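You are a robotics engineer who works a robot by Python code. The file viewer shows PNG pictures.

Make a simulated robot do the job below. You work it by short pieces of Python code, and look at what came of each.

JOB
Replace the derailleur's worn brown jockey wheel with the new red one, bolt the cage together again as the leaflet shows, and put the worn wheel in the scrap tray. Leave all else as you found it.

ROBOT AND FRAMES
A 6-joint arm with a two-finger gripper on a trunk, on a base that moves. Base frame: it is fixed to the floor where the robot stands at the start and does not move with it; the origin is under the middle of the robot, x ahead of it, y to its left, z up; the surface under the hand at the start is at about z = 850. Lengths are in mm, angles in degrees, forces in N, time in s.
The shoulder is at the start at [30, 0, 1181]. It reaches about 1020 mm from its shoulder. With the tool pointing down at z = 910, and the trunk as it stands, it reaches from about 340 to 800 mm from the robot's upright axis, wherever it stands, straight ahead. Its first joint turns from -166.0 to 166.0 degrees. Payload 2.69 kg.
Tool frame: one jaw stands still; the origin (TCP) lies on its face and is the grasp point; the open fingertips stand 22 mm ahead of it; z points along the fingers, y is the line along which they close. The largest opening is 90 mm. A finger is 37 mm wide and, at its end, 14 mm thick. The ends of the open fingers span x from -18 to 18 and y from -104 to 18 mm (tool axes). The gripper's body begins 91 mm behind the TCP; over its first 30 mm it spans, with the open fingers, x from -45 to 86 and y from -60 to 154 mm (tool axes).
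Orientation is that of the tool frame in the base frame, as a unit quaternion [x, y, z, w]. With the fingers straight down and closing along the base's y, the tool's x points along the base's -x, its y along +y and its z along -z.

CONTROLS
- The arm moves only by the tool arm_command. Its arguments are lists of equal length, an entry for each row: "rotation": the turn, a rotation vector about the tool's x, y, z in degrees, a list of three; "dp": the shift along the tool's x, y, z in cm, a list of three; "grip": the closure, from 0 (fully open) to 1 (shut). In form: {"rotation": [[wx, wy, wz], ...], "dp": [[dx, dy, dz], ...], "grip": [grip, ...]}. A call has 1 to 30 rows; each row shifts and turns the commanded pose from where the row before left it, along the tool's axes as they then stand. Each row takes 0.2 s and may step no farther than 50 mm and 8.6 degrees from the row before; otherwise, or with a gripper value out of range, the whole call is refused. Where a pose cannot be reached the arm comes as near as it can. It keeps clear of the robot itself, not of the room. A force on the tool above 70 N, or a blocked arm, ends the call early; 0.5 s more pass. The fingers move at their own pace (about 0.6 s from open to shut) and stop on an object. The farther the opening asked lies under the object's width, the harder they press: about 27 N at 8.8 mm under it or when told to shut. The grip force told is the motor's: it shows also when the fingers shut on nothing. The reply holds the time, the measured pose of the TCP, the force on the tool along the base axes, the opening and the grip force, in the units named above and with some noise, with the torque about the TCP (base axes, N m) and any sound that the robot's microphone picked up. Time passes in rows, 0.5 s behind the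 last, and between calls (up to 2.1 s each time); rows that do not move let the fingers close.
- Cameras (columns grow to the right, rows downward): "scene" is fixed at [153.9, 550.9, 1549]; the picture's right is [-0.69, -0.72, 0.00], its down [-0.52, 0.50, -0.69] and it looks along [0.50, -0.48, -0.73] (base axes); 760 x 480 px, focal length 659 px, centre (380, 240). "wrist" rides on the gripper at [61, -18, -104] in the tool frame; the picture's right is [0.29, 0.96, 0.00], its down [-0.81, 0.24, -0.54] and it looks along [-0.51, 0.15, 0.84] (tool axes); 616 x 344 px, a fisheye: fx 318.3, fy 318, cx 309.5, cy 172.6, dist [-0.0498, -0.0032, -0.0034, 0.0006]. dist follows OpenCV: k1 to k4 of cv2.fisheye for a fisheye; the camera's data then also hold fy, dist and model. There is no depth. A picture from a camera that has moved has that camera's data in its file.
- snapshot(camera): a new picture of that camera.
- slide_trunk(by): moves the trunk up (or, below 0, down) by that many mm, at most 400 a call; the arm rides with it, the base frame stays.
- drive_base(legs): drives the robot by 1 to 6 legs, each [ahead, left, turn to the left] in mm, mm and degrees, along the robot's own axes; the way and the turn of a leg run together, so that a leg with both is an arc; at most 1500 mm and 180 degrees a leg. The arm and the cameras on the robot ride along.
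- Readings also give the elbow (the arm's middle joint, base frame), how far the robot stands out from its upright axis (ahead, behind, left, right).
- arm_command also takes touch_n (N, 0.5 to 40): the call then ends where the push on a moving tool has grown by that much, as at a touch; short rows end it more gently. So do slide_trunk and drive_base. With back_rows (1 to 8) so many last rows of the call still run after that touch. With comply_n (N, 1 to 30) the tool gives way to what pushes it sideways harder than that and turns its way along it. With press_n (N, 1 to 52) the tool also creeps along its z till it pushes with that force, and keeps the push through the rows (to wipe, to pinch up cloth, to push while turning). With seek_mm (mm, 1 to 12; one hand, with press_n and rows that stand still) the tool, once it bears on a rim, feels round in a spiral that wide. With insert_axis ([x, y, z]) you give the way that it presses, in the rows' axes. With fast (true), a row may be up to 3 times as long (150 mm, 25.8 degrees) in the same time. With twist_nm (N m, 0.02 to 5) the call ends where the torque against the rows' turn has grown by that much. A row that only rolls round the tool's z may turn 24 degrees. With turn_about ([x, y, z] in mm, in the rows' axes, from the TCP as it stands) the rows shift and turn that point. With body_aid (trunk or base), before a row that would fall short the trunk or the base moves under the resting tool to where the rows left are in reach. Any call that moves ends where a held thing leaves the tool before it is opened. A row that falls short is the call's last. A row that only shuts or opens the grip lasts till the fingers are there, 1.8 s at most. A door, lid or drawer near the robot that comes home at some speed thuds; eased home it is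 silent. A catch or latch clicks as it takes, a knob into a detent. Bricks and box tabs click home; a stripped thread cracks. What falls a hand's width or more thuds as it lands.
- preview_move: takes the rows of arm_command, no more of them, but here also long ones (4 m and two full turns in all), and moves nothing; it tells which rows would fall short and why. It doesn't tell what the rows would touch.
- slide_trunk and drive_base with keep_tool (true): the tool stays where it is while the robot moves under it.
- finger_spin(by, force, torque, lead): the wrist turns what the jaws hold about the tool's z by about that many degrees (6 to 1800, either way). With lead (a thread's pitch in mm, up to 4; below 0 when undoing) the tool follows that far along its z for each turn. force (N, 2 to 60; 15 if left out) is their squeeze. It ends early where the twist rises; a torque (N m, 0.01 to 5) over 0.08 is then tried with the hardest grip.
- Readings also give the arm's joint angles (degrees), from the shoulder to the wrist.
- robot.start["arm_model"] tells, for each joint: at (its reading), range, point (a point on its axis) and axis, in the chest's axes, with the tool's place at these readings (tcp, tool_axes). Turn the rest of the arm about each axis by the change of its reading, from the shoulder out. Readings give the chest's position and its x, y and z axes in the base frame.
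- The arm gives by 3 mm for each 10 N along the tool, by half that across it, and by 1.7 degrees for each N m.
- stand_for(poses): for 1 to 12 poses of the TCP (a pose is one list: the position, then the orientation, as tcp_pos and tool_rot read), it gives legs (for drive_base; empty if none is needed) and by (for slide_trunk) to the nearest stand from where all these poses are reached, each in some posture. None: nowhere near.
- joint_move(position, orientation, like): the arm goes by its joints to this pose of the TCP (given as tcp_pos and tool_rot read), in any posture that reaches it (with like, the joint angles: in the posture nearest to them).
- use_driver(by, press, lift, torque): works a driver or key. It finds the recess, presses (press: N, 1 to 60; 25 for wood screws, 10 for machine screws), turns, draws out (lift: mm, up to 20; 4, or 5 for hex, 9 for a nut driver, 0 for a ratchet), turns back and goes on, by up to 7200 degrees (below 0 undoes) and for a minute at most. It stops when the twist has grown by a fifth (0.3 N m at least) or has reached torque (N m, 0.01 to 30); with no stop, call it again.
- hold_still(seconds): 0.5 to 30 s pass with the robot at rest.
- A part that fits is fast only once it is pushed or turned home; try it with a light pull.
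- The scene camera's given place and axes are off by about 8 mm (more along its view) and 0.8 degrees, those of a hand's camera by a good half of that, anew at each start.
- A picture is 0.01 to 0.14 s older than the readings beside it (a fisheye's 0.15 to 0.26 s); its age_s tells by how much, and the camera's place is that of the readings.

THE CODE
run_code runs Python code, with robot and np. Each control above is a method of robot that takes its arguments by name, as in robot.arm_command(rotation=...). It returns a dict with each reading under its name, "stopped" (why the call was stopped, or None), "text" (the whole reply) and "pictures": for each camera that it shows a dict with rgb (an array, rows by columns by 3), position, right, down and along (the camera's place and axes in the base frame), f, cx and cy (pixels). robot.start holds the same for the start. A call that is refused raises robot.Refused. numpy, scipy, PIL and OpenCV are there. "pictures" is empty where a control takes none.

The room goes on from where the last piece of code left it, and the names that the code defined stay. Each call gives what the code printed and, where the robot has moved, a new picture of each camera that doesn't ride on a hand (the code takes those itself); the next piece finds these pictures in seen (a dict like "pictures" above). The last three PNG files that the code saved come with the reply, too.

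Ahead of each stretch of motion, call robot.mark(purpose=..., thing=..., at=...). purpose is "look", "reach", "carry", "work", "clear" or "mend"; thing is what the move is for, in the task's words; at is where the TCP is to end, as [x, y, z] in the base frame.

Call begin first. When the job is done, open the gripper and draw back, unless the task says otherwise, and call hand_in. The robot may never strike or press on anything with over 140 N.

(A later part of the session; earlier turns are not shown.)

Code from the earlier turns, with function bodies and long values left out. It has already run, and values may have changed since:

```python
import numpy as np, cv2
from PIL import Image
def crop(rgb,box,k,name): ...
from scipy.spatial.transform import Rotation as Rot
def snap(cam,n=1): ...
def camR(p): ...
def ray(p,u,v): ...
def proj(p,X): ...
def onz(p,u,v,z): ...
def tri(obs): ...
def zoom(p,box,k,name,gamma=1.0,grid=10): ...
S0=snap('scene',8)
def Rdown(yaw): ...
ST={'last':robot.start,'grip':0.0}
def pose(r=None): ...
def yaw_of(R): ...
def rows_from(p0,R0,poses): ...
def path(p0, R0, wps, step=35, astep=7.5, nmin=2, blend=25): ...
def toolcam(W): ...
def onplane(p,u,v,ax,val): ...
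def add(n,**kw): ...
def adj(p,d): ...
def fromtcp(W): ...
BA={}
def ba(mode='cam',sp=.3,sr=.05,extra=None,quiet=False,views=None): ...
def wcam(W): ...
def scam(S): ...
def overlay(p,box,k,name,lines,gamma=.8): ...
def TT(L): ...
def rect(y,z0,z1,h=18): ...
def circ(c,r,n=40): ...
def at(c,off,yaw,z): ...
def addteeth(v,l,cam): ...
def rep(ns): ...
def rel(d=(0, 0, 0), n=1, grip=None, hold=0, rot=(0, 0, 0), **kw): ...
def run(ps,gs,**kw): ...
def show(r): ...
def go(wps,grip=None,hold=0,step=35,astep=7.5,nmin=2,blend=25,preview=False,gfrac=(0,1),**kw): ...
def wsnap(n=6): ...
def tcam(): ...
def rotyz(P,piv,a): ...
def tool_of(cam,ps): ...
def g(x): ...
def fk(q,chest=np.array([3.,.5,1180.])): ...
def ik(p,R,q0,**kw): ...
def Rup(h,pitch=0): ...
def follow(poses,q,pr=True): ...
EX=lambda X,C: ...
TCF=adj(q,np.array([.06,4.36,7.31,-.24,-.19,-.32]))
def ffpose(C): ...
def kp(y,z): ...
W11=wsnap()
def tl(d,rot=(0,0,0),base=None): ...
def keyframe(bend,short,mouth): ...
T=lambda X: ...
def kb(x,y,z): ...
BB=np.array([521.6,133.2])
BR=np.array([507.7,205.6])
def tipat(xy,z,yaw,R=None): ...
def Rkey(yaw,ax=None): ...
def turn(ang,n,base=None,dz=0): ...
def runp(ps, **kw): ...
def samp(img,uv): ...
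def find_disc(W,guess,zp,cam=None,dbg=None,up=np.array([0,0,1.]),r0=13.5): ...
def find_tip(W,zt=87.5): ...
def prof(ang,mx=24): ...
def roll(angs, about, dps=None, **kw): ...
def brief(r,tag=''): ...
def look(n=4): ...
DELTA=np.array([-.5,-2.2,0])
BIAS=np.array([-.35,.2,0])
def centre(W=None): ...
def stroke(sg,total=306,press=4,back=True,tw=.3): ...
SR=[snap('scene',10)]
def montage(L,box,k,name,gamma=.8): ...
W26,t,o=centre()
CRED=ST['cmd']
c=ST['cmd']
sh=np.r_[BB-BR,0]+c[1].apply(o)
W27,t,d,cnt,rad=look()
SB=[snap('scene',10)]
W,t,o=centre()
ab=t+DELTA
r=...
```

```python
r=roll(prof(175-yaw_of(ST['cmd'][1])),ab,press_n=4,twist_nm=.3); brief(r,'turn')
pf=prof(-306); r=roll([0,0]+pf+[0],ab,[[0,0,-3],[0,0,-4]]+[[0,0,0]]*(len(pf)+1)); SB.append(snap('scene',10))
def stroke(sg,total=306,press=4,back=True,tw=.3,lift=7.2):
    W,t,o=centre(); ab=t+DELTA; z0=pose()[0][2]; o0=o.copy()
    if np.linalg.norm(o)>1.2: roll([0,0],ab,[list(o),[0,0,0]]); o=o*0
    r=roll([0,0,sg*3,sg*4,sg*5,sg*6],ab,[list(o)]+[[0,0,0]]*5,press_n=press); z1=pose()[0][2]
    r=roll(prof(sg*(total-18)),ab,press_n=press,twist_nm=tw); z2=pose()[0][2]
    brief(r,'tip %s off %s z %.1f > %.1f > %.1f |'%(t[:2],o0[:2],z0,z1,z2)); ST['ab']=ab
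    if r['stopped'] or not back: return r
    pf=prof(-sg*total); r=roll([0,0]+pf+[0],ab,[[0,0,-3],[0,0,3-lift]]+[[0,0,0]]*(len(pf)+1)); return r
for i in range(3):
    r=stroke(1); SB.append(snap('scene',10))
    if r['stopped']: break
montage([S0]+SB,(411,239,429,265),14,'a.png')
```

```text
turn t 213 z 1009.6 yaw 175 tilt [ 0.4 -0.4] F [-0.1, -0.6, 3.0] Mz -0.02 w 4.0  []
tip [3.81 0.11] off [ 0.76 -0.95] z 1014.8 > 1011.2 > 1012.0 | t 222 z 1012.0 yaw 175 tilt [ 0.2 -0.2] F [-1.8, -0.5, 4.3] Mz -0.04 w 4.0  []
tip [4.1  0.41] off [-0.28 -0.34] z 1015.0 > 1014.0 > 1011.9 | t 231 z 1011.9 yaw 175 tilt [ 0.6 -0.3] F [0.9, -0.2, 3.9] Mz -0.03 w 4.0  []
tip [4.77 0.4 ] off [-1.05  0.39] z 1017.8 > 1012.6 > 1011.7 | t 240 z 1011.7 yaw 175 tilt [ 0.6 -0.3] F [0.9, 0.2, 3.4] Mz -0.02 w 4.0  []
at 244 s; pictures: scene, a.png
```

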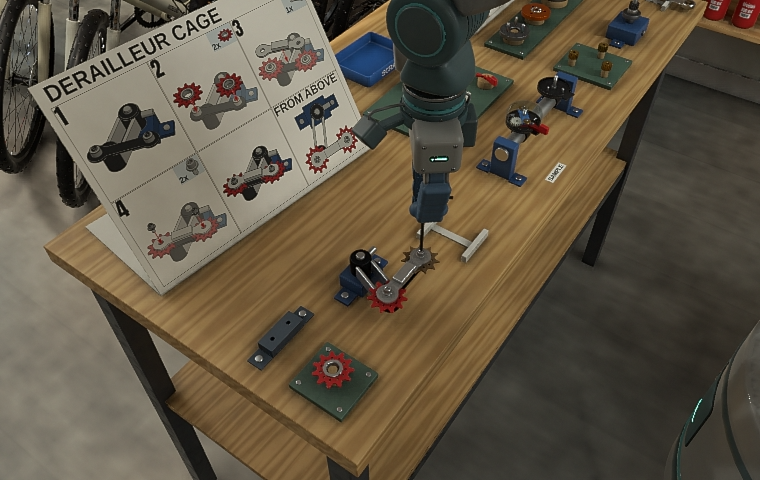

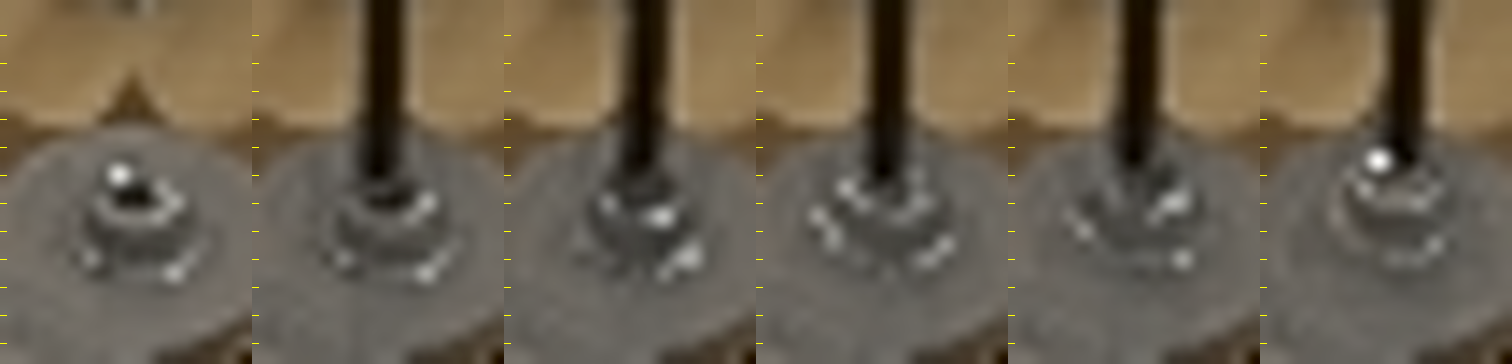

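```python
r=stroke(1,back=False)
r=roll([0,0,0,0],ST['ab'],[[0,0,-3],[0,0,-5],[0,0,-10],[0,0,0]]); brief(r)
SB.append(snap('scene',10)); montage([S0]+SB[-4:],(411,239,429,265),14,'a.png')
W28,t,d,cnt,rad=look(6); print(t,d,cnt,rad); zoom(W28,(230,20,370,230),6,'b.png',.7); zoom(SB[-1],(360,235,445,315),12,'c.png',.8)
```

```text
tip [4.77 0.17] off [ 0.54 -0.01] z 1018.7 > 1013.7 > 1014.4 | t 249 z 1014.4 yaw 175 tilt [ 0.1 -0.7] F [-1.5, -0.8, 4.2] Mz 0.02 w 4.0  []
 t 250 z 1031.6 yaw 175 tilt [ 0.6 -0.3] F [-0.6, -0.5, 0.3] Mz -0.03 w 4.0  []
[ 5.43  0.14 87.5 ] [  4.16   0.9  113.4 ] 51 13.64350038631004
at 250 s; pictures: scene, a.png, b.png, c.png
```

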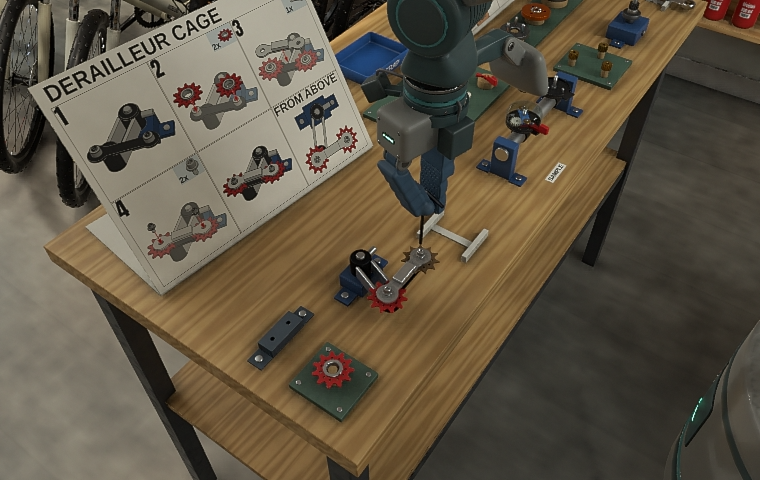

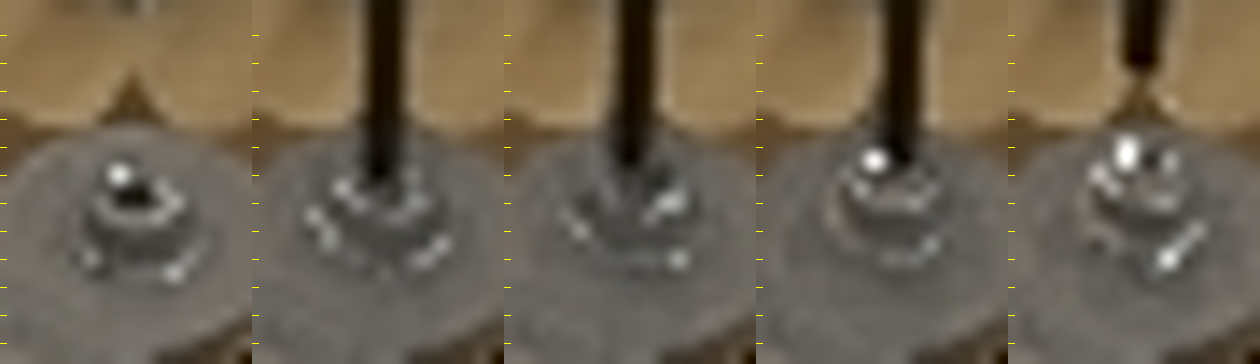

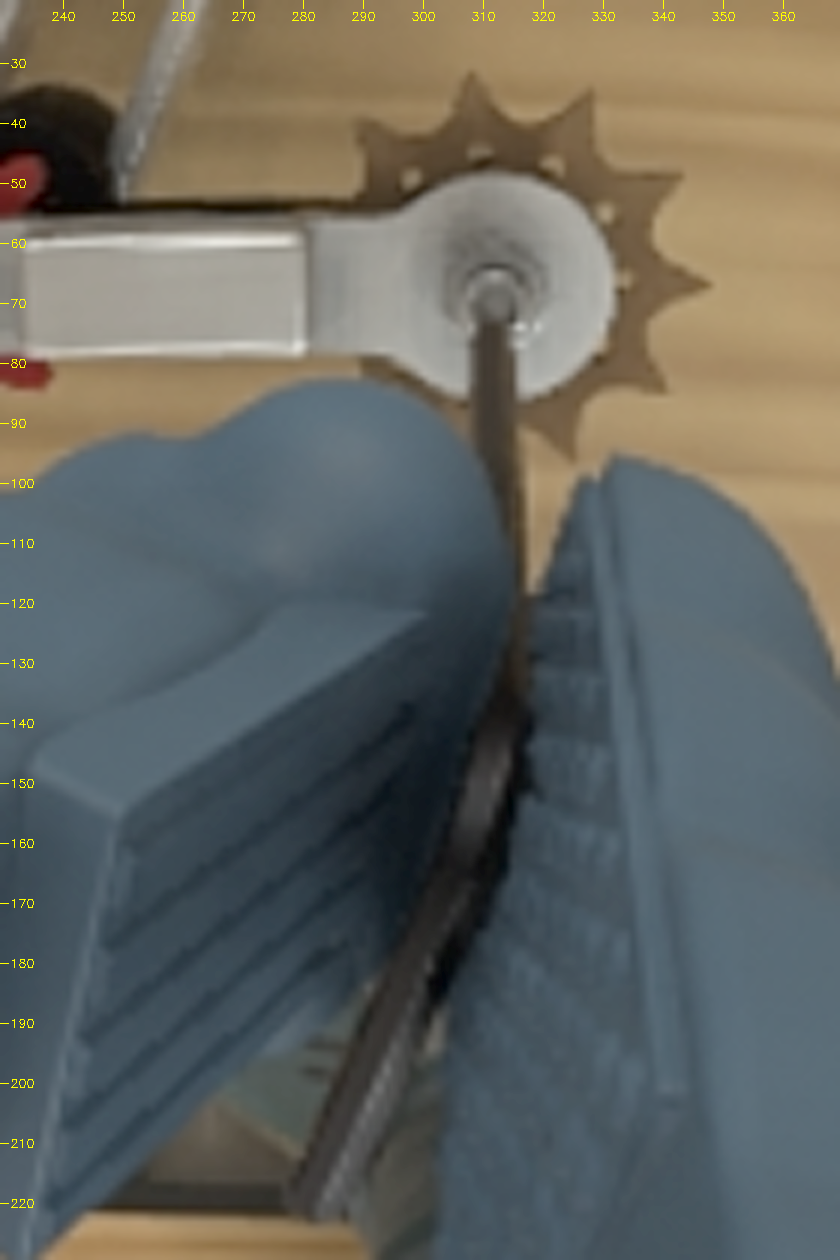

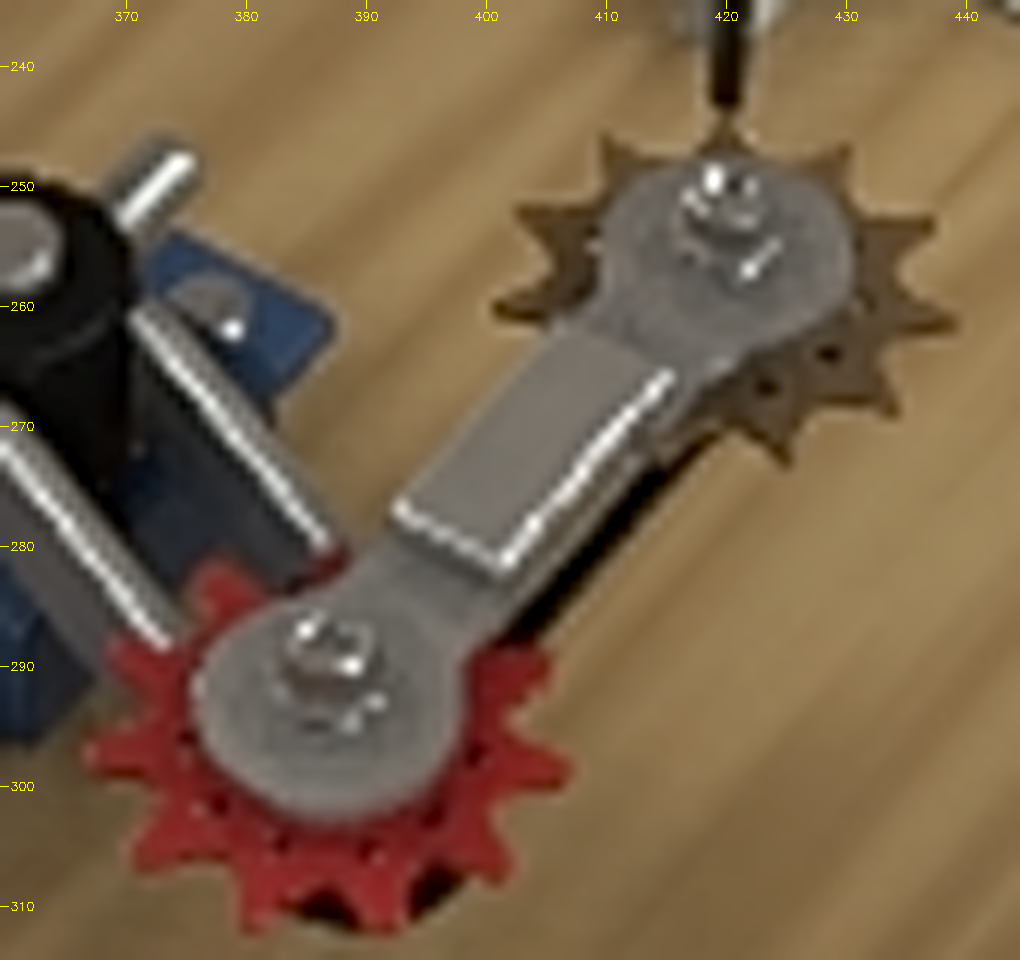

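```python
SN=snap('scene',24); cS=BA['C']['S']; P=BA['P']
def boltlines(n,dz):
    c=P[n].copy(); c[2]+=dz
    return [(circ(c,4.25),(0,255,0)),(circ(c-[0,0,5],6),(0,255,255))]
def ov(p,box,k,lines):
    q=dict(cS); q['rgb']=p['rgb']; overlay(q,box,k,'tmp.png',lines,1.0); return np.array(Image.open('tmp.png'))
rows=[]
for n,box in (('boltRed',(378,280,396,300)),('boltBrown',(411,243,429,263))):
    rows.append(np.concatenate([ov(S0,box,20,boltlines(n,0)),ov(SN,box,20,[]),ov(SN,box,20,boltlines(n,2.5)),ov(SN,box,20,boltlines(n,3.5))],1))
import os; os.remove('tmp.png')
Image.fromarray(np.concatenate(rows,0)).save('a.png')
```

```text
at 250 s; pictures: a.png
```

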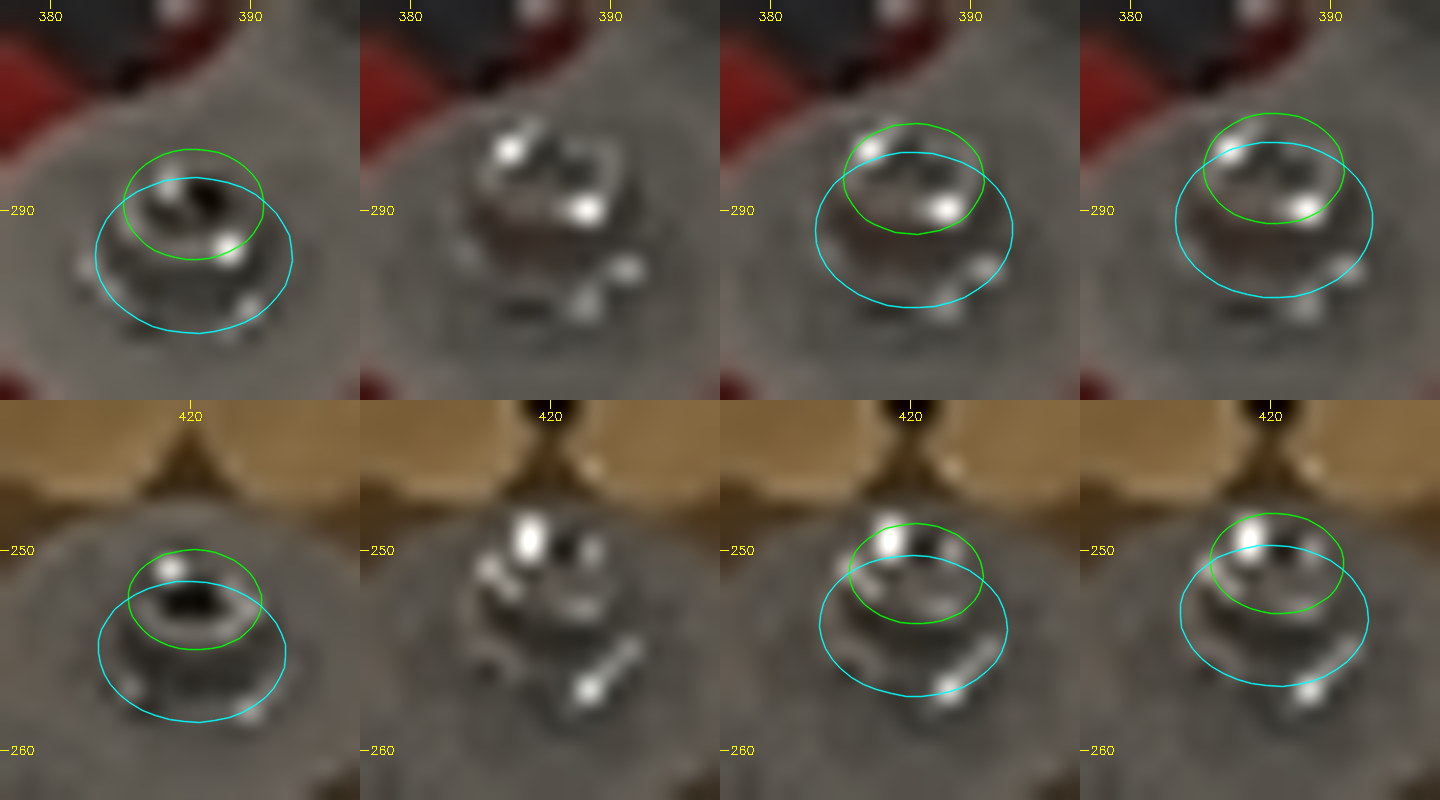

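```python
pf=prof(-306); n=len(pf); r=roll(pf+[0],ST['ab'],[[0,0,0]]*(n-3)+[[0,0,4],[0,0,4],[0,0,3.5],[0,0,0]])
r=stroke(1,back=False)
r=roll([0,0,0,0],ST['ab'],[[0,0,-3],[0,0,-5],[0,0,-10],[0,0,0]]); brief(r)
SN2=snap('scene',16); box=(411,243,429,263)
Image.fromarray(np.concatenate([ov(SN,box,20,[]),ov(SN2,box,20,[]),ov(SN2,box,20,boltlines('boltBrown',3))],1)).save('a.png'); os.remove('tmp.png')
W28,t,d,cnt,rad=look(6); print(t,d,cnt,rad)
```

```text
Traceback (most recent call last):
  File "code62", line 2, in <module>
    pf=prof(-306); n=len(pf); r=roll(pf+[0],ST['ab'],[[0,0,0]]*(n-3)+[[0,0,4],[0,0,4],[0,0,3.5],[0,0,0]])
                                ~~~~^^^^^^^^^^^^^^^^^^^^^^^^^^^^^^^^^^^^^^^^^^^^^^^^^^^^^^^^^^^^^^^^^^^^^
  File "code52", line 11, in roll
    r=robot.arm_command(rotation=[[0,0,-float(a)] for a in angs],dp=[[x/10 for x in d] for d in dps],grip=[1]*len(angs),turn_about=about.tolist(),**kw)
Refused: row 12 steps farther than a row can; nothing moved
at 250 s; pictures: scene
```

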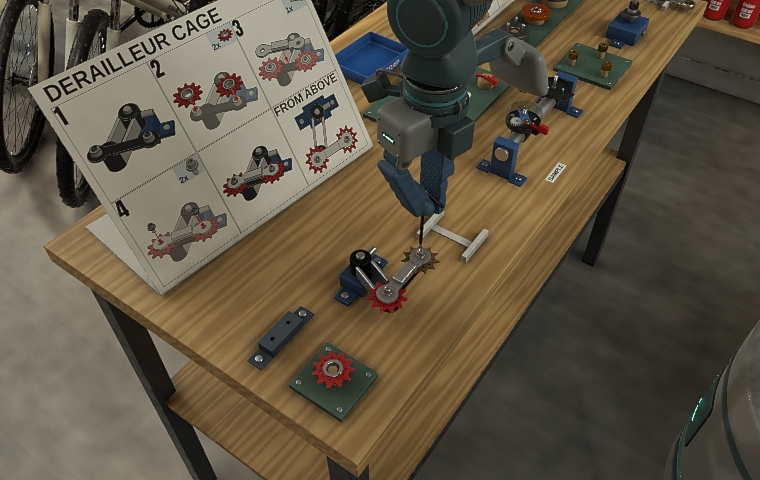

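```python
pf=prof(-306); n=len(pf); r=roll(pf+[0,0,0],ST['ab'],[[0,0,0]]*n+[[0,0,7],[0,0,4.5],[0,0,0]])
r=stroke(1,back=False)
r=roll([0,0,0,0],ST['ab'],[[0,0,-3],[0,0,-5],[0,0,-10],[0,0,0]]); brief(r)
SN2=snap('scene',16); box=(411,243,429,263)
Image.fromarray(np.concatenate([ov(SN,box,20,[]),ov(SN2,box,20,[]),ov(SN2,box,20,boltlines('boltBrown',3))],1)).save('a.png'); os.remove('tmp.png')
W28,t,d,cnt,rad=look(6); print(t,d,cnt,rad)
```

```text
Traceback (most recent call last):
  File "code63", line 3, in <module>
    r=stroke(1,back=False)
  File "code59", line 8, in stroke
    r=roll(prof(sg*(total-18)),ab,press_n=press,twist_nm=tw); z2=pose()[0][2]
  File "code52", line 11, in roll
    r=robot.arm_command(rotation=[[0,0,-float(a)] for a in angs],dp=[[x/10 for x in d] for d in dps],grip=[1]*len(angs),turn_about=about.tolist(),**kw)
Refused: row 2 steps farther than a row can; nothing moved
at 256 s; pictures: scene
```

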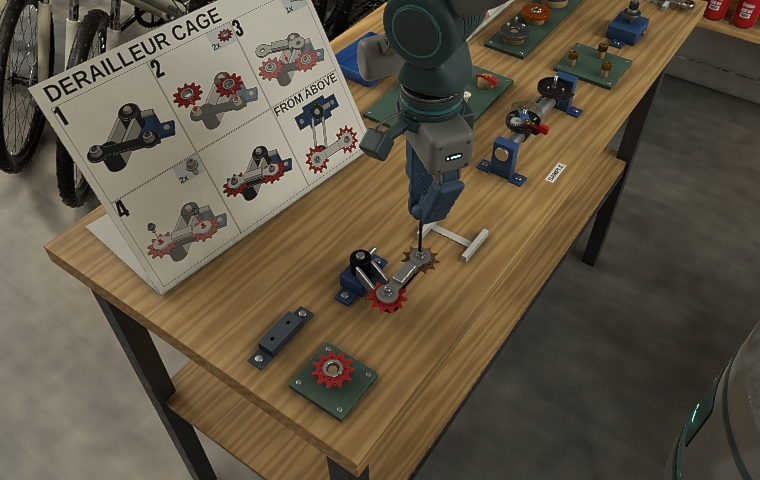

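```python
brief(ST['last'])
def prof(ang,mx=None):
    mx=mx or min(24,np.degrees(1.9/max(np.hypot(*ST['ab'][:2]),1)))
    a=abs(ang); n=int(np.ceil(a/mx+1.0)); w=np.ones(n)
    if n>2: w[0]=w[-1]=.5
    return list(np.sign(ang)*a*w/w.sum())
W,t,d,cnt,rad=look(); print(t,d); ST['ab']=np.r_[d[:2],87.5]-BIAS+DELTA
r=roll(prof(288),ST['ab'],press_n=4,twist_nm=.3); brief(r)
r=roll([0,0,0,0],ST['ab'],[[0,0,-3],[0,0,-5],[0,0,-10],[0,0,0]]); brief(r)
SN2=snap('scene',16); box=(411,243,429,263)
Image.fromarray(np.concatenate([ov(SN,box,20,[]),ov(SN2,box,20,[]),ov(SN2,box,20,boltlines('boltBrown',3))],1)).save('a.png'); os.remove('tmp.png')
W28,t,d,cnt,rad=look(6); print(t,d,cnt,rad)
```

```text
t 256 z 1015.9 yaw -113 tilt [ 0.1 -0.3] F [-0.9, 1.2, 3.7] Mz 0.0 w 4.0  []
[ 5.7   0.13 87.5 ] [ 3.49  0.14 97.7 ]
 t 259 z 1014.8 yaw 175 tilt [ 0.3 -0.1] F [0.0, -1.0, 3.6] Mz 0.0 w 4.0  []
 t 260 z 1031.6 yaw 175 tilt [ 0.4 -0.2] F [0.2, -1.0, -0.3] Mz 0.01 w 4.0  []
[ 5.46  0.45 87.5 ] [  3.67  -0.6  113.4 ] 50 13.553190173723014
at 260 s; pictures: scene, a.png
```

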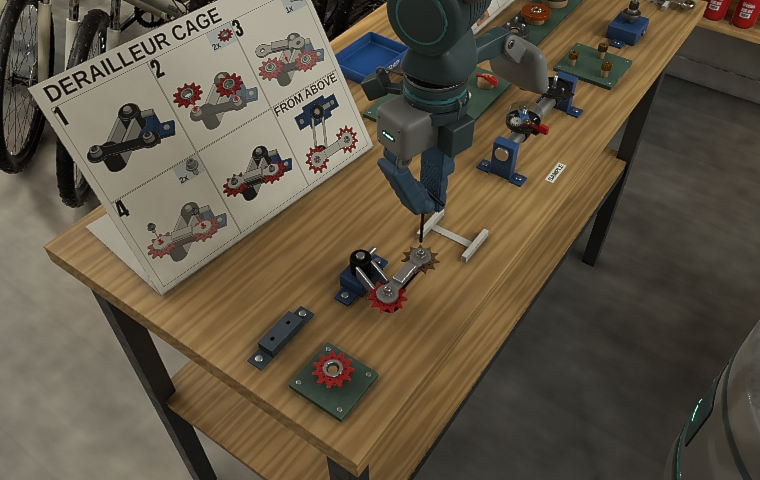

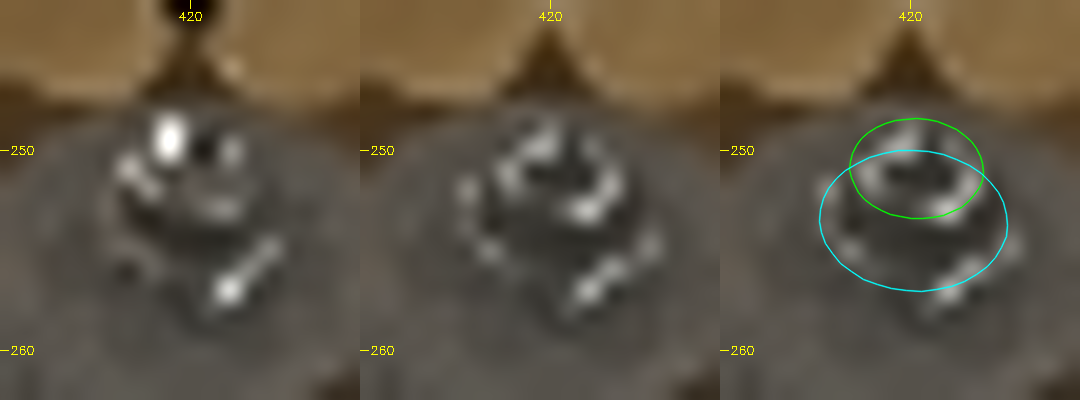

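```python
TIP=t+DELTA; c=ST['cmd']; print(c[0],pose()[0])
H2=BA['P']['hole2']; OFF=np.array([1.5,2.,1.5])
robot.mark(purpose='carry',thing='hex key, to stand in the holder',at=tipat(H2,H2[2]-11,75)[0].round(0).tolist())
wps=[tipat([540,190],952,145),tipat([578,305],935,90),tipat(H2+OFF,905,75),tipat(H2+OFF,H2[2]+OFF[2]+8,75)]
r=go(wps,hold=2,astep=8)
W29=wsnap(); zoom(W29,(270,10,350,110),10,'a.png',.6); print(find_tip(W29))
```

```text
[ 520.37  133.97 1032.8 ] [ 516.9  131.4 1031.6]
t 264.0 pos [585.3 336.  962.1] yaw 74.89 tilt [ 0.55 -0.15] F [-0.25 -0.06 -0.47] Ftool [0.12 0.23 0.47] M [0.0, 0.01, -0.02] w 4.0 gf 24.2 stop 
   cmd [588.06 337.27 962.61] yaw 75.00
(array([ 7.7 , -0.57, 87.5 ]), (np.float64(311.5), np.float64(68.8)))
at 264 s; pictures: scene, a.png
```

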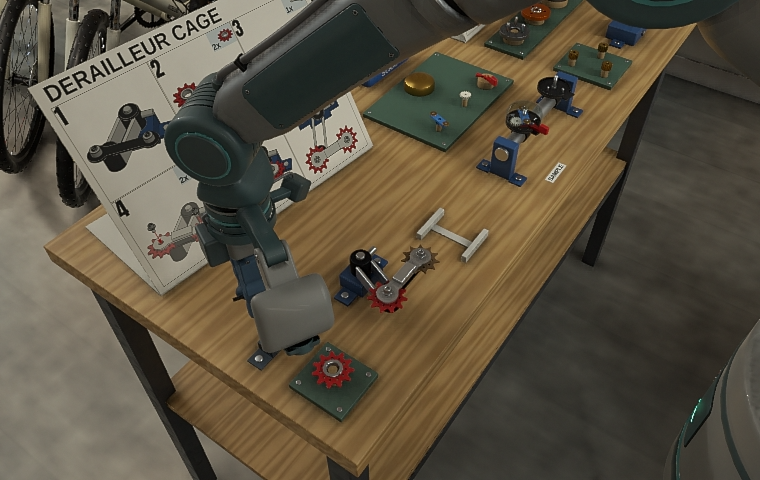

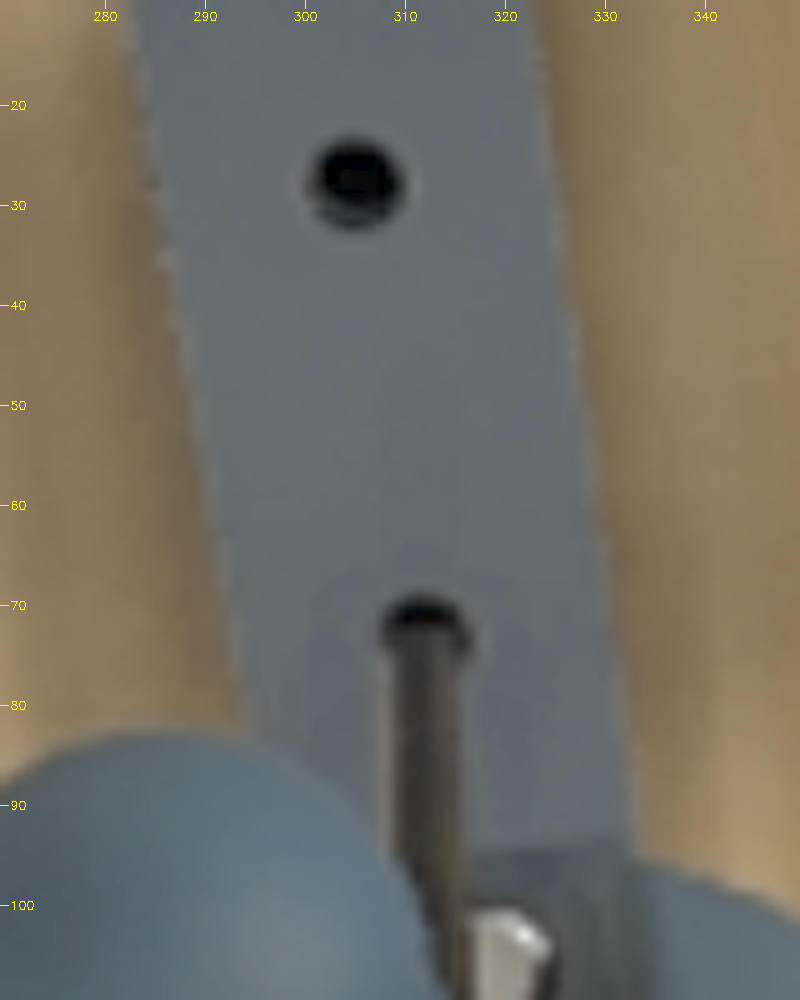

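```python
hl=onplane(TCF,312,73.4,2,96); print(hl,t); o=hl-t
c=ST['cmd']
r=go([tl([o[0],o[1],4]),tl([o[0],o[1],24])],step=1.6,blend=0,touch_n=2.5); print('sank',c[0][2]-ST['cmd'][0][2])
```

```text
[ 4.74  0.68 96.  ] [ 5.46  0.45 87.5 ]
t 267.7 pos [585.2 336.4 941.4] yaw 74.89 tilt [ 0.48 -0.06] F [-0.2  0.1 -0.3] Ftool [-0.04  0.22  0.3 ] M [0.0, 0.01, 0.0] w 4.0 gf 24.4 stop stopped in row 16: the force on the tool changed by as much as was ask
   cmd [588.02 338.03 941.43] yaw 75.00
sank 21.186000000000035
at 268 s; pictures: scene
```

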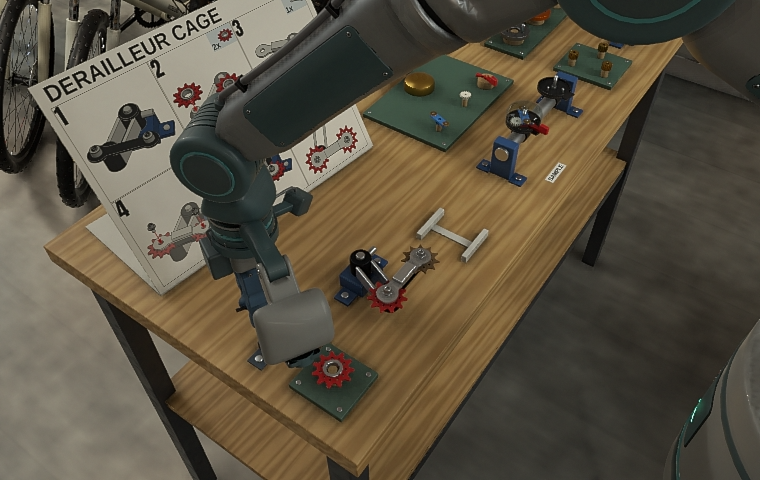

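```python
p,R=ST['cmd']; pv=np.array([TIP[0],TIP[1],81.5]); pw=p+R.apply(pv); ps=[]
for a in (1.5,4,6,6.7):
    R2=R*Rot.from_euler('y',a,degrees=True); ps.append((pw-R2.apply(pv)+[0,0,.2],R2))
CK2=ps[-1]
robot.mark(purpose='clear',thing='hex key',at=tl([0,2,-45],base=CK2)[0].round(0).tolist())
ps+=[CK2,CK2,tl([0,1.5,-2],base=CK2),tl([0,3,-12],base=CK2),tl([0,3,-28],base=CK2),tl([0,3,-42],base=CK2),tl([0,3,-46],base=CK2)]
r=run(ps,[1,1,1,1,.88,.8,.8,.8,.8,.8,.8])
W30=wsnap(); zoom(W30,(230,10,370,200),6,'a.png',.7)
```

```text
t 271.1 pos [585.  352.  985.7] yaw 75.04 tilt [-1.62 -6.72] F [-0.3 -0.1  0.4] Ftool [ 0.22  0.26 -0.38] M [0.01, 0.0, -0.01] w 17.3 gf 0.0 stop 
   cmd [588.97 353.14 986.18] yaw 75.00
at 271 s; pictures: scene, a.png
```

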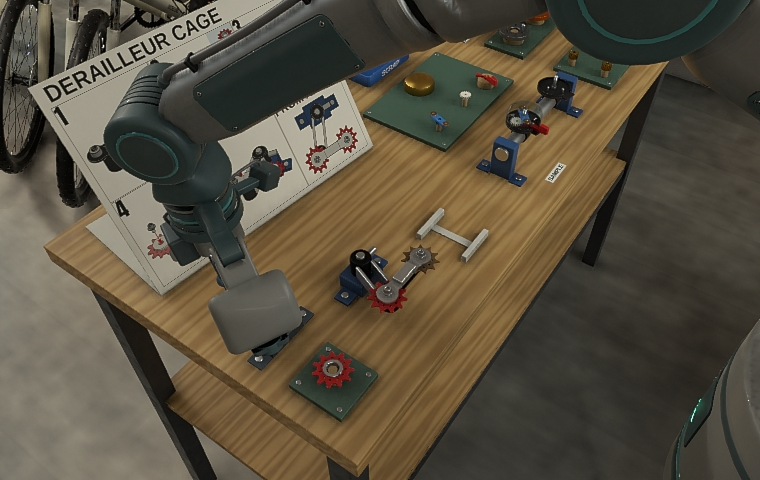

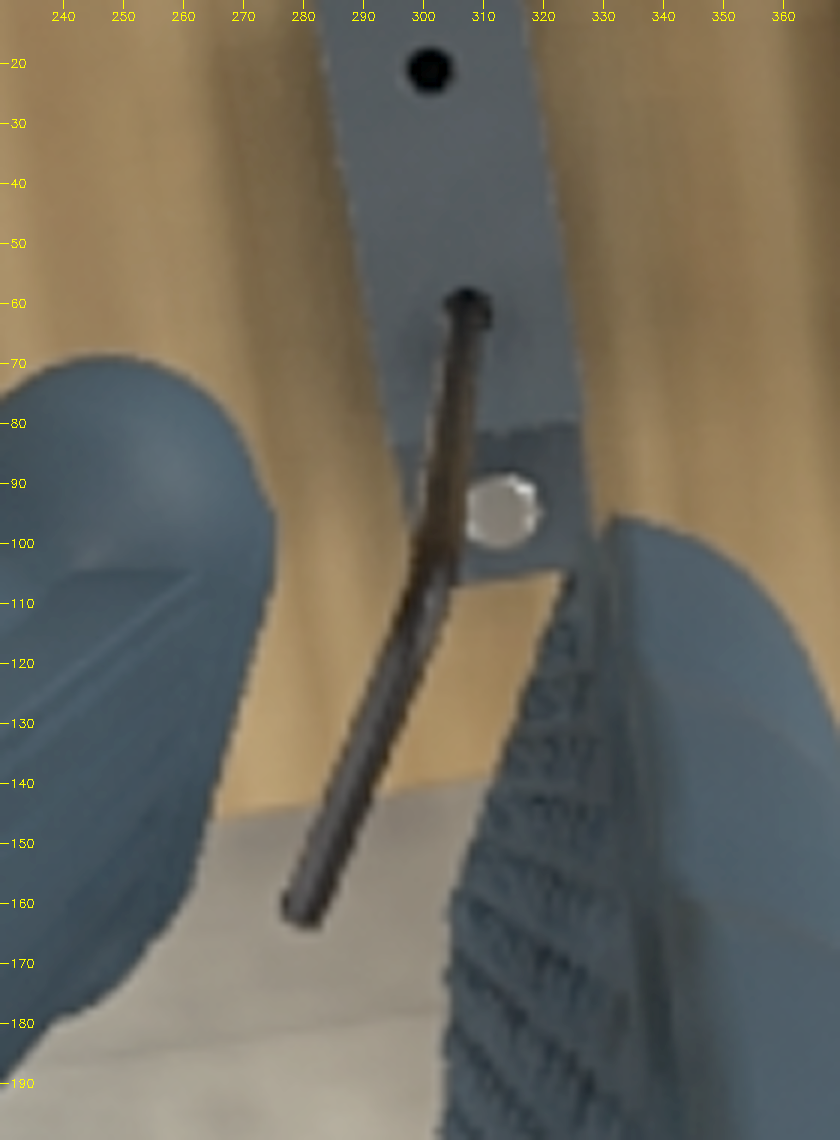

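```python
CK2rel=(CK2[0]-ST['cmd'][0]+pose()[0],CK2[1])
ST['cmd']=(pose()[0],ST['cmd'][1])
ca=np.degrees(np.arctan2(*(BR-BB)[::-1])); print(ca)
PC=np.r_[(BB+BR)/2+[.7,1.2],924.2]           # middle of the rib's top, as the arm reads it
def Rpl(yaw): return Rdown(yaw)*Rot.from_euler('x',-14,degrees=True)
FY=.8   # fixed face, in the arm's tool frame
def plpose(C,yaw,gap=0,up=0):
    R=Rpl(yaw); y0=Rdown(yaw).apply([0,1,0]); return (C+y0*(7+gap)+[0,0,up]-R.apply([0,FY,12.8]),R)
robot.mark(purpose='reach',thing='outer cage plate',at=plpose(PC,ca)[0].round(0).tolist())
r=go([(np.array([560,290,1000.]),Rdown(86)),plpose(PC,ca,2.5,40),plpose(PC,ca,2.5,18)],grip=.75,hold=2)
W31=wsnap(); zoom(W31,(180,0,400,280),4,'a.png',.8)
```

```text
100.86791474530631
t 273.2 pos [512.1 169.6 955.2] yaw 100.77 tilt [-13.16  -2.7 ] F [-0.05  0.04  0.  ] Ftool [-0.05  0.04  0.01] M [0.04, 0.02, 0.01] w 21.5 gf 0.1 stop 
   cmd [509.82 169.54 954.43] yaw 100.87
at 273 s; pictures: scene, a.png
```

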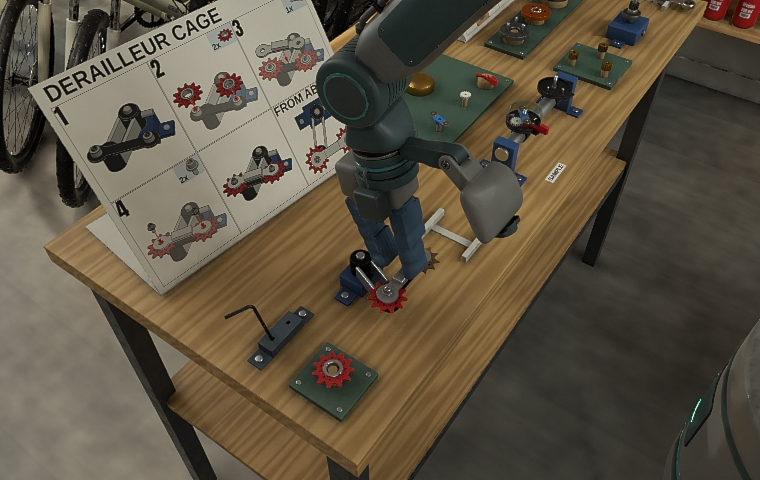

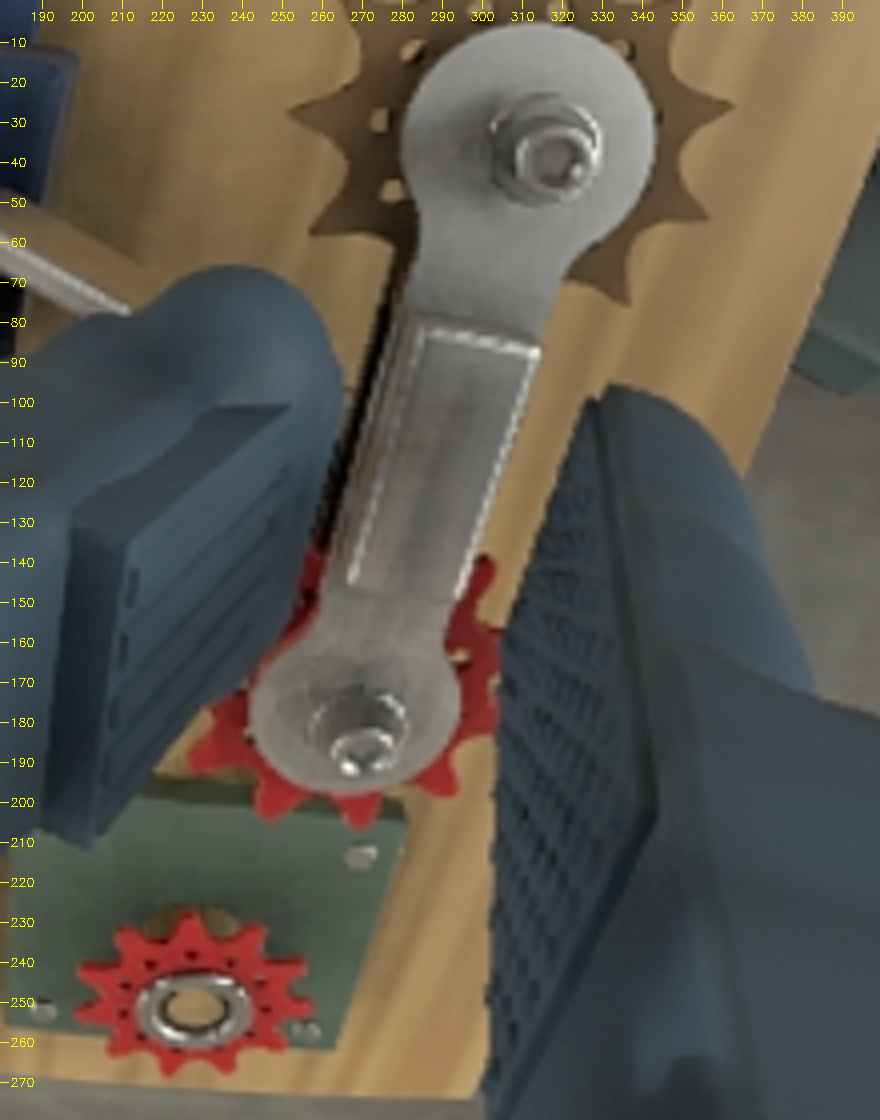

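```python
def levelcam(al=14):
    Rx=Rot.from_euler('x',-al,degrees=True); q=dict(TCF); q['position']=Rx.apply(TCF['position'])
    for k in ('right','down','along'): q[k]=Rx.apply(TCF[k])
    return q,Rx
LC,Rx=levelcam()
def discs(W,zp,gA=(312,34),gB=(268,177)):
    out=[]
    for g in (gA,gB):
        out.append(find_disc(W,onplane(LC,*g,2,zp),zp,cam=LC))
    return out
for zp in (36,37,38,39):
    a,b=discs(W31,zp); print(zp,a,b,np.linalg.norm(a[0]-b[0]))
print([onplane(LC,*uv,2,31.5) for uv in [(314.5,86.5),(294,149),(283,81),(265.5,145)]])
print('pad point',Rx.apply([0,3,12.8]),'tip',Rx.apply([0,3,21.5]))
```

```text
36 (array([36.26, -0.29, 36.  ]), 69, np.float64(13.536656641184042)) (array([-38.43,  -0.85,  36.  ]), 53, np.float64(13.669639368606274)) 74.69680161771048
37 (array([36.13,  0.01, 37.  ]), 69, np.float64(13.641054302996604)) (array([-39.13,  -0.56,  37.  ]), 54, np.float64(13.784831104372387)) 75.26114687555253
38 (array([35.99,  0.3 , 38.  ]), 69, np.float64(13.748058553132275)) (array([-39.83,  -0.27,  38.  ]), 55, np.float64(13.891369558750785)) 75.83080573877697
39 (array([35.86,  0.6 , 39.  ]), 69, np.float64(13.854256928635532)) (array([-40.55,   0.03,  39.  ]), 55, np.float64(13.995742443748664)) 76.40975796481447
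[array([15.33,  6.07, 31.5 ]), array([-16.95,   5.99,  31.5 ]), array([14.92, -8.05, 31.5 ]), array([-16.91,  -7.93,  31.5 ])]
pad point [ 0.    6.01 11.69] tip [ 0.    8.11 20.14]
at 273 s; pictures: none, as the robot has not moved
```

```python
c=ST['cmd']; Lv=Rdown(ca)
def lv(d,base=None,yaw=None):
    b=base or ST['cmd']; return (b[0]+Rdown(yaw_of(b[1]) if yaw is None else yaw).apply(np.array(d,float)),b[1])
ps=[lv([-.6,1.5,3]),lv([-1.1,2.7,8]),lv([-1.1,2.7,13]),lv([-1.1,2.5,17]),lv([-1.1,1.5,18.3]),lv([-1.1,.6,18.3])]
r=run(ps+[ps[-1]]*2,.75)
W32=wsnap(); a,b=discs(W32,17.7,(318,52),(270,205)); print(a,b,np.linalg.norm(a[0]-b[0])); zoom(W32,(180,0,400,280),4,'a.png',.8)
```

```text
t 274.9 pos [511.1 169.5 936.4] yaw 100.60 tilt [-13.17  -2.68] F [0.42 0.17 0.2 ] Ftool [-0.09 -0.38 -0.3 ] M [0.0, 0.05, -0.02] w 21.5 gf 0.0 stop 
   cmd [509.03 170.51 936.13] yaw 100.87
(array([36.97, -2.12, 17.7 ]), 61, np.float64(13.452697794143134)) (array([-37.6 ,  -2.56,  17.7 ]), 44, np.float64(13.50718656058374)) 74.57749910866548
at 275 s; pictures: scene, a.png
```

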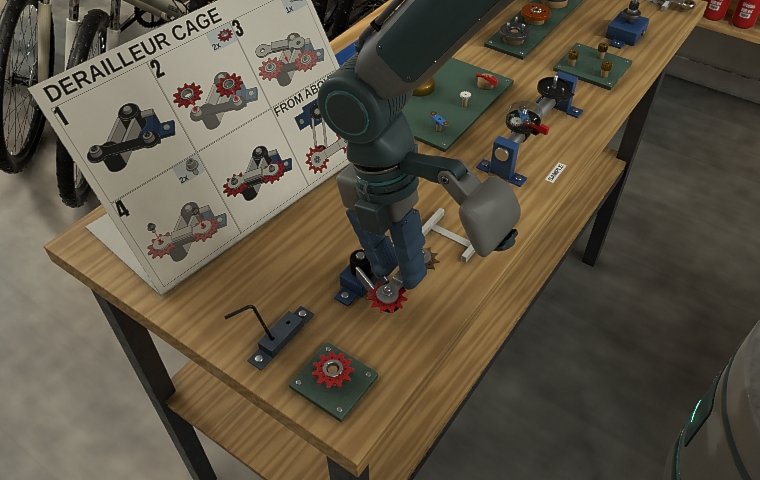

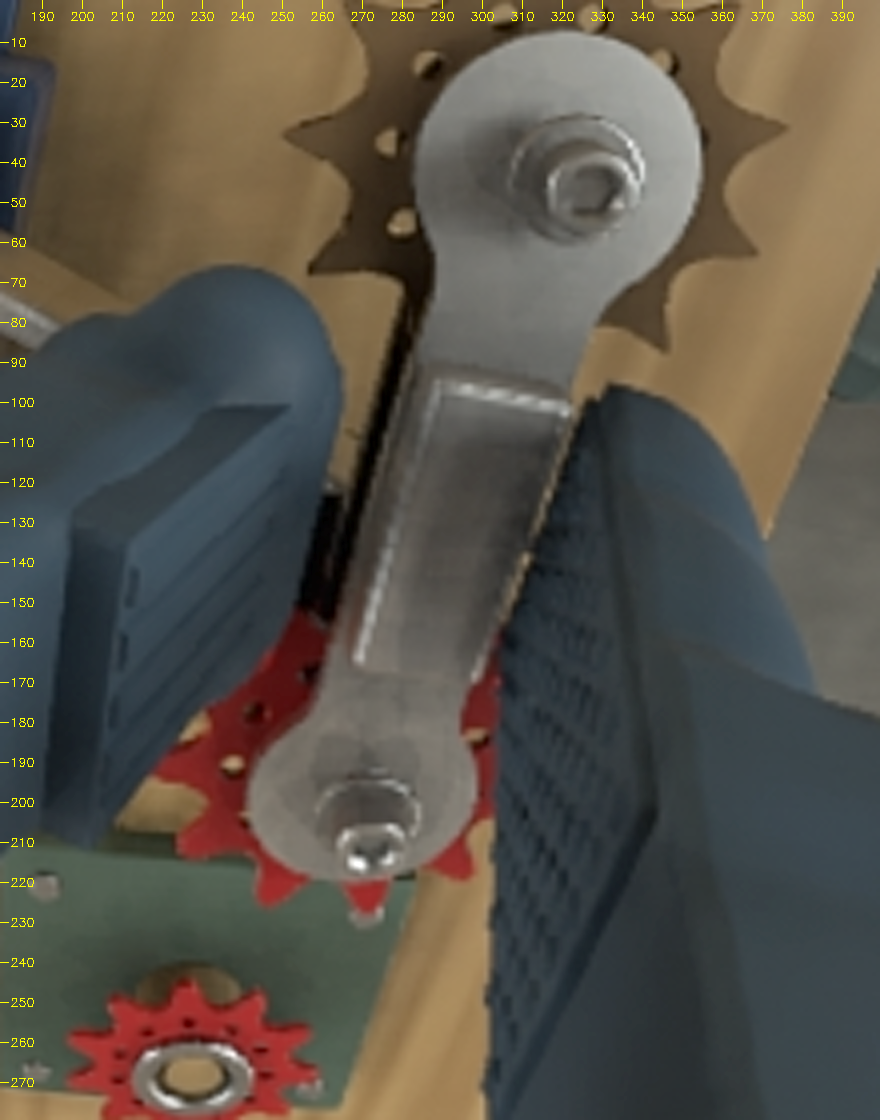

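```python
c=lv([0,-1.3,0]); SREF=snap('scene',12)
r=run([c]*7,[.75,.75,.81,.93,.93,.93,.93])
CPL=ST['cmd']
W33=wsnap(); a,b=discs(W33,17.7,(321,42),(273,200)); print(a,b,np.linalg.norm(a[0]-b[0])); zoom(W33,(180,0,400,280),4,'a.png',.8)
```

```text
t 276.7 pos [512.3 170.1 937.3] yaw 100.58 tilt [-13.46  -2.87] F [-2.   -0.23  1.5 ] Ftool [-0.14  2.31 -0.97] M [0.02, 0.02, 0.01] w 2.7 gf 0.1 stop 
   cmd [510.3  170.75 936.13] yaw 100.87
(array([37.17, -1.42, 17.7 ]), 68, np.float64(13.554924758239762)) (array([-37.63,  -1.67,  17.7 ]), 25, np.float64(13.520547809240254)) 74.8043874285014
at 277 s; pictures: scene, a.png
```

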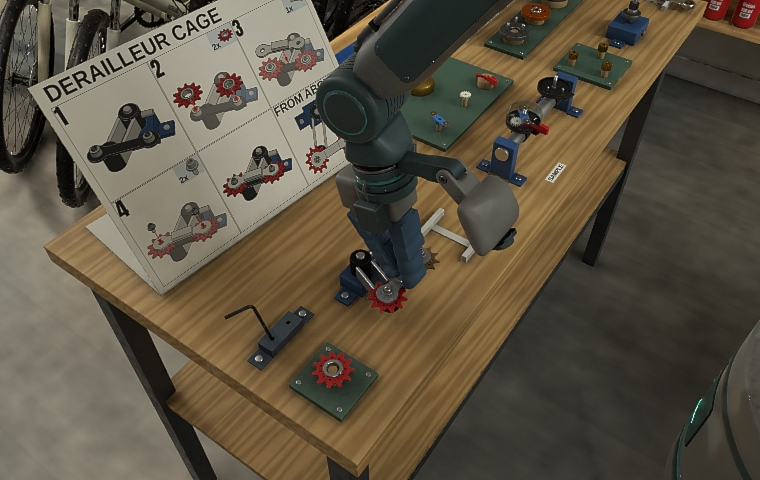

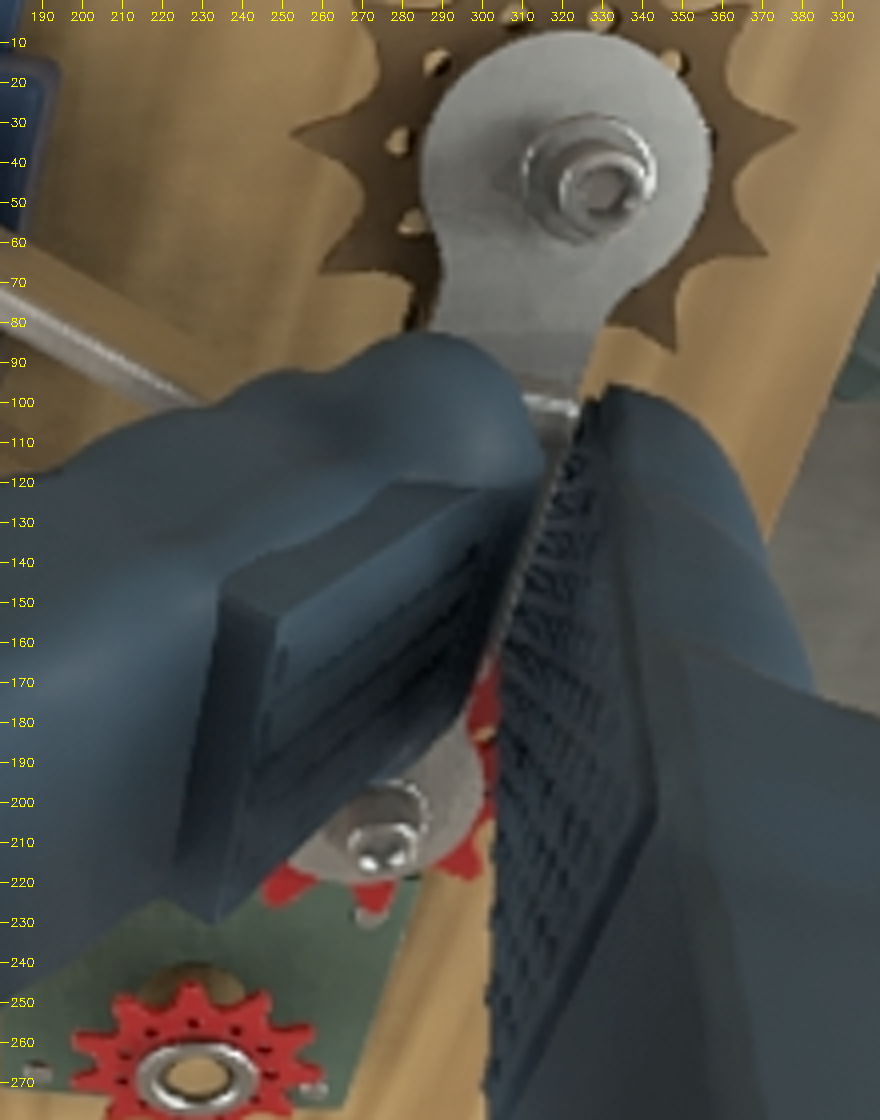

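```python
ctr=np.array([-.3,-2.35,0])
for n,uv,z in [('brown fixed side',(346.5,87),22.5),('brown moving side',(256.5,67.5),22.5),('red moving',(217.5,193),22.5),('red moving2',(257,153),22.5),('inner edge',(281,72),29),('inner edge2',(266,125),29),('knuckle',(260,121),33),('link',(211,78),37)]:
    print(n,onplane(LC,*uv,2,z)-ctr)
c1=np.array([-1.1,-.4,0])
for n,uv,z in [('red fixed',(301,138.5),40.5),('brown fixed',(336.5,75.5),40.5)]: print(n,onplane(LC,*uv,2,z)-c1)
C11=BA['C']['W11']; cS=BA['C']['S']
print('link top near end',tri([(cS,373.5,288),(C11,*proj(C11,onz(cS,373.5,288,897)))]))
for z in (894,897,900,903): print(z,proj(C11,onz(cS,355.5,267,z)))
zoom(W11,(440,160,540,260),11,'a.png',.55); zoom(W32,(240,50,360,200),7,'b.png',.5)
```

```text
brown fixed side [21.29 18.54 22.5 ]
brown moving side [ 21.44 -19.4   22.5 ]
red moving [-40.31 -24.76  22.5 ]
red moving2 [-16.02 -10.6   22.5 ]
inner edge [19.66 -8.19 29.  ]
inner edge2 [-5.23 -8.32 29.  ]
knuckle [ -5.64 -10.54  33.  ]
link [  9.43 -35.55  37.  ]
red fixed [-14.41  11.47  40.5 ]
brown fixed [21.38 18.29 40.5 ]
link top near end (array([537.5, 201. , 897. ]), [array([-0.,  0.]), array([ 0., -0.])])
894 [418.5  175.61]
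897 [421.31 174.36]
900 [424.17 173.08]
903 [427.1  171.77]
at 277 s; pictures: a.png, b.png
```

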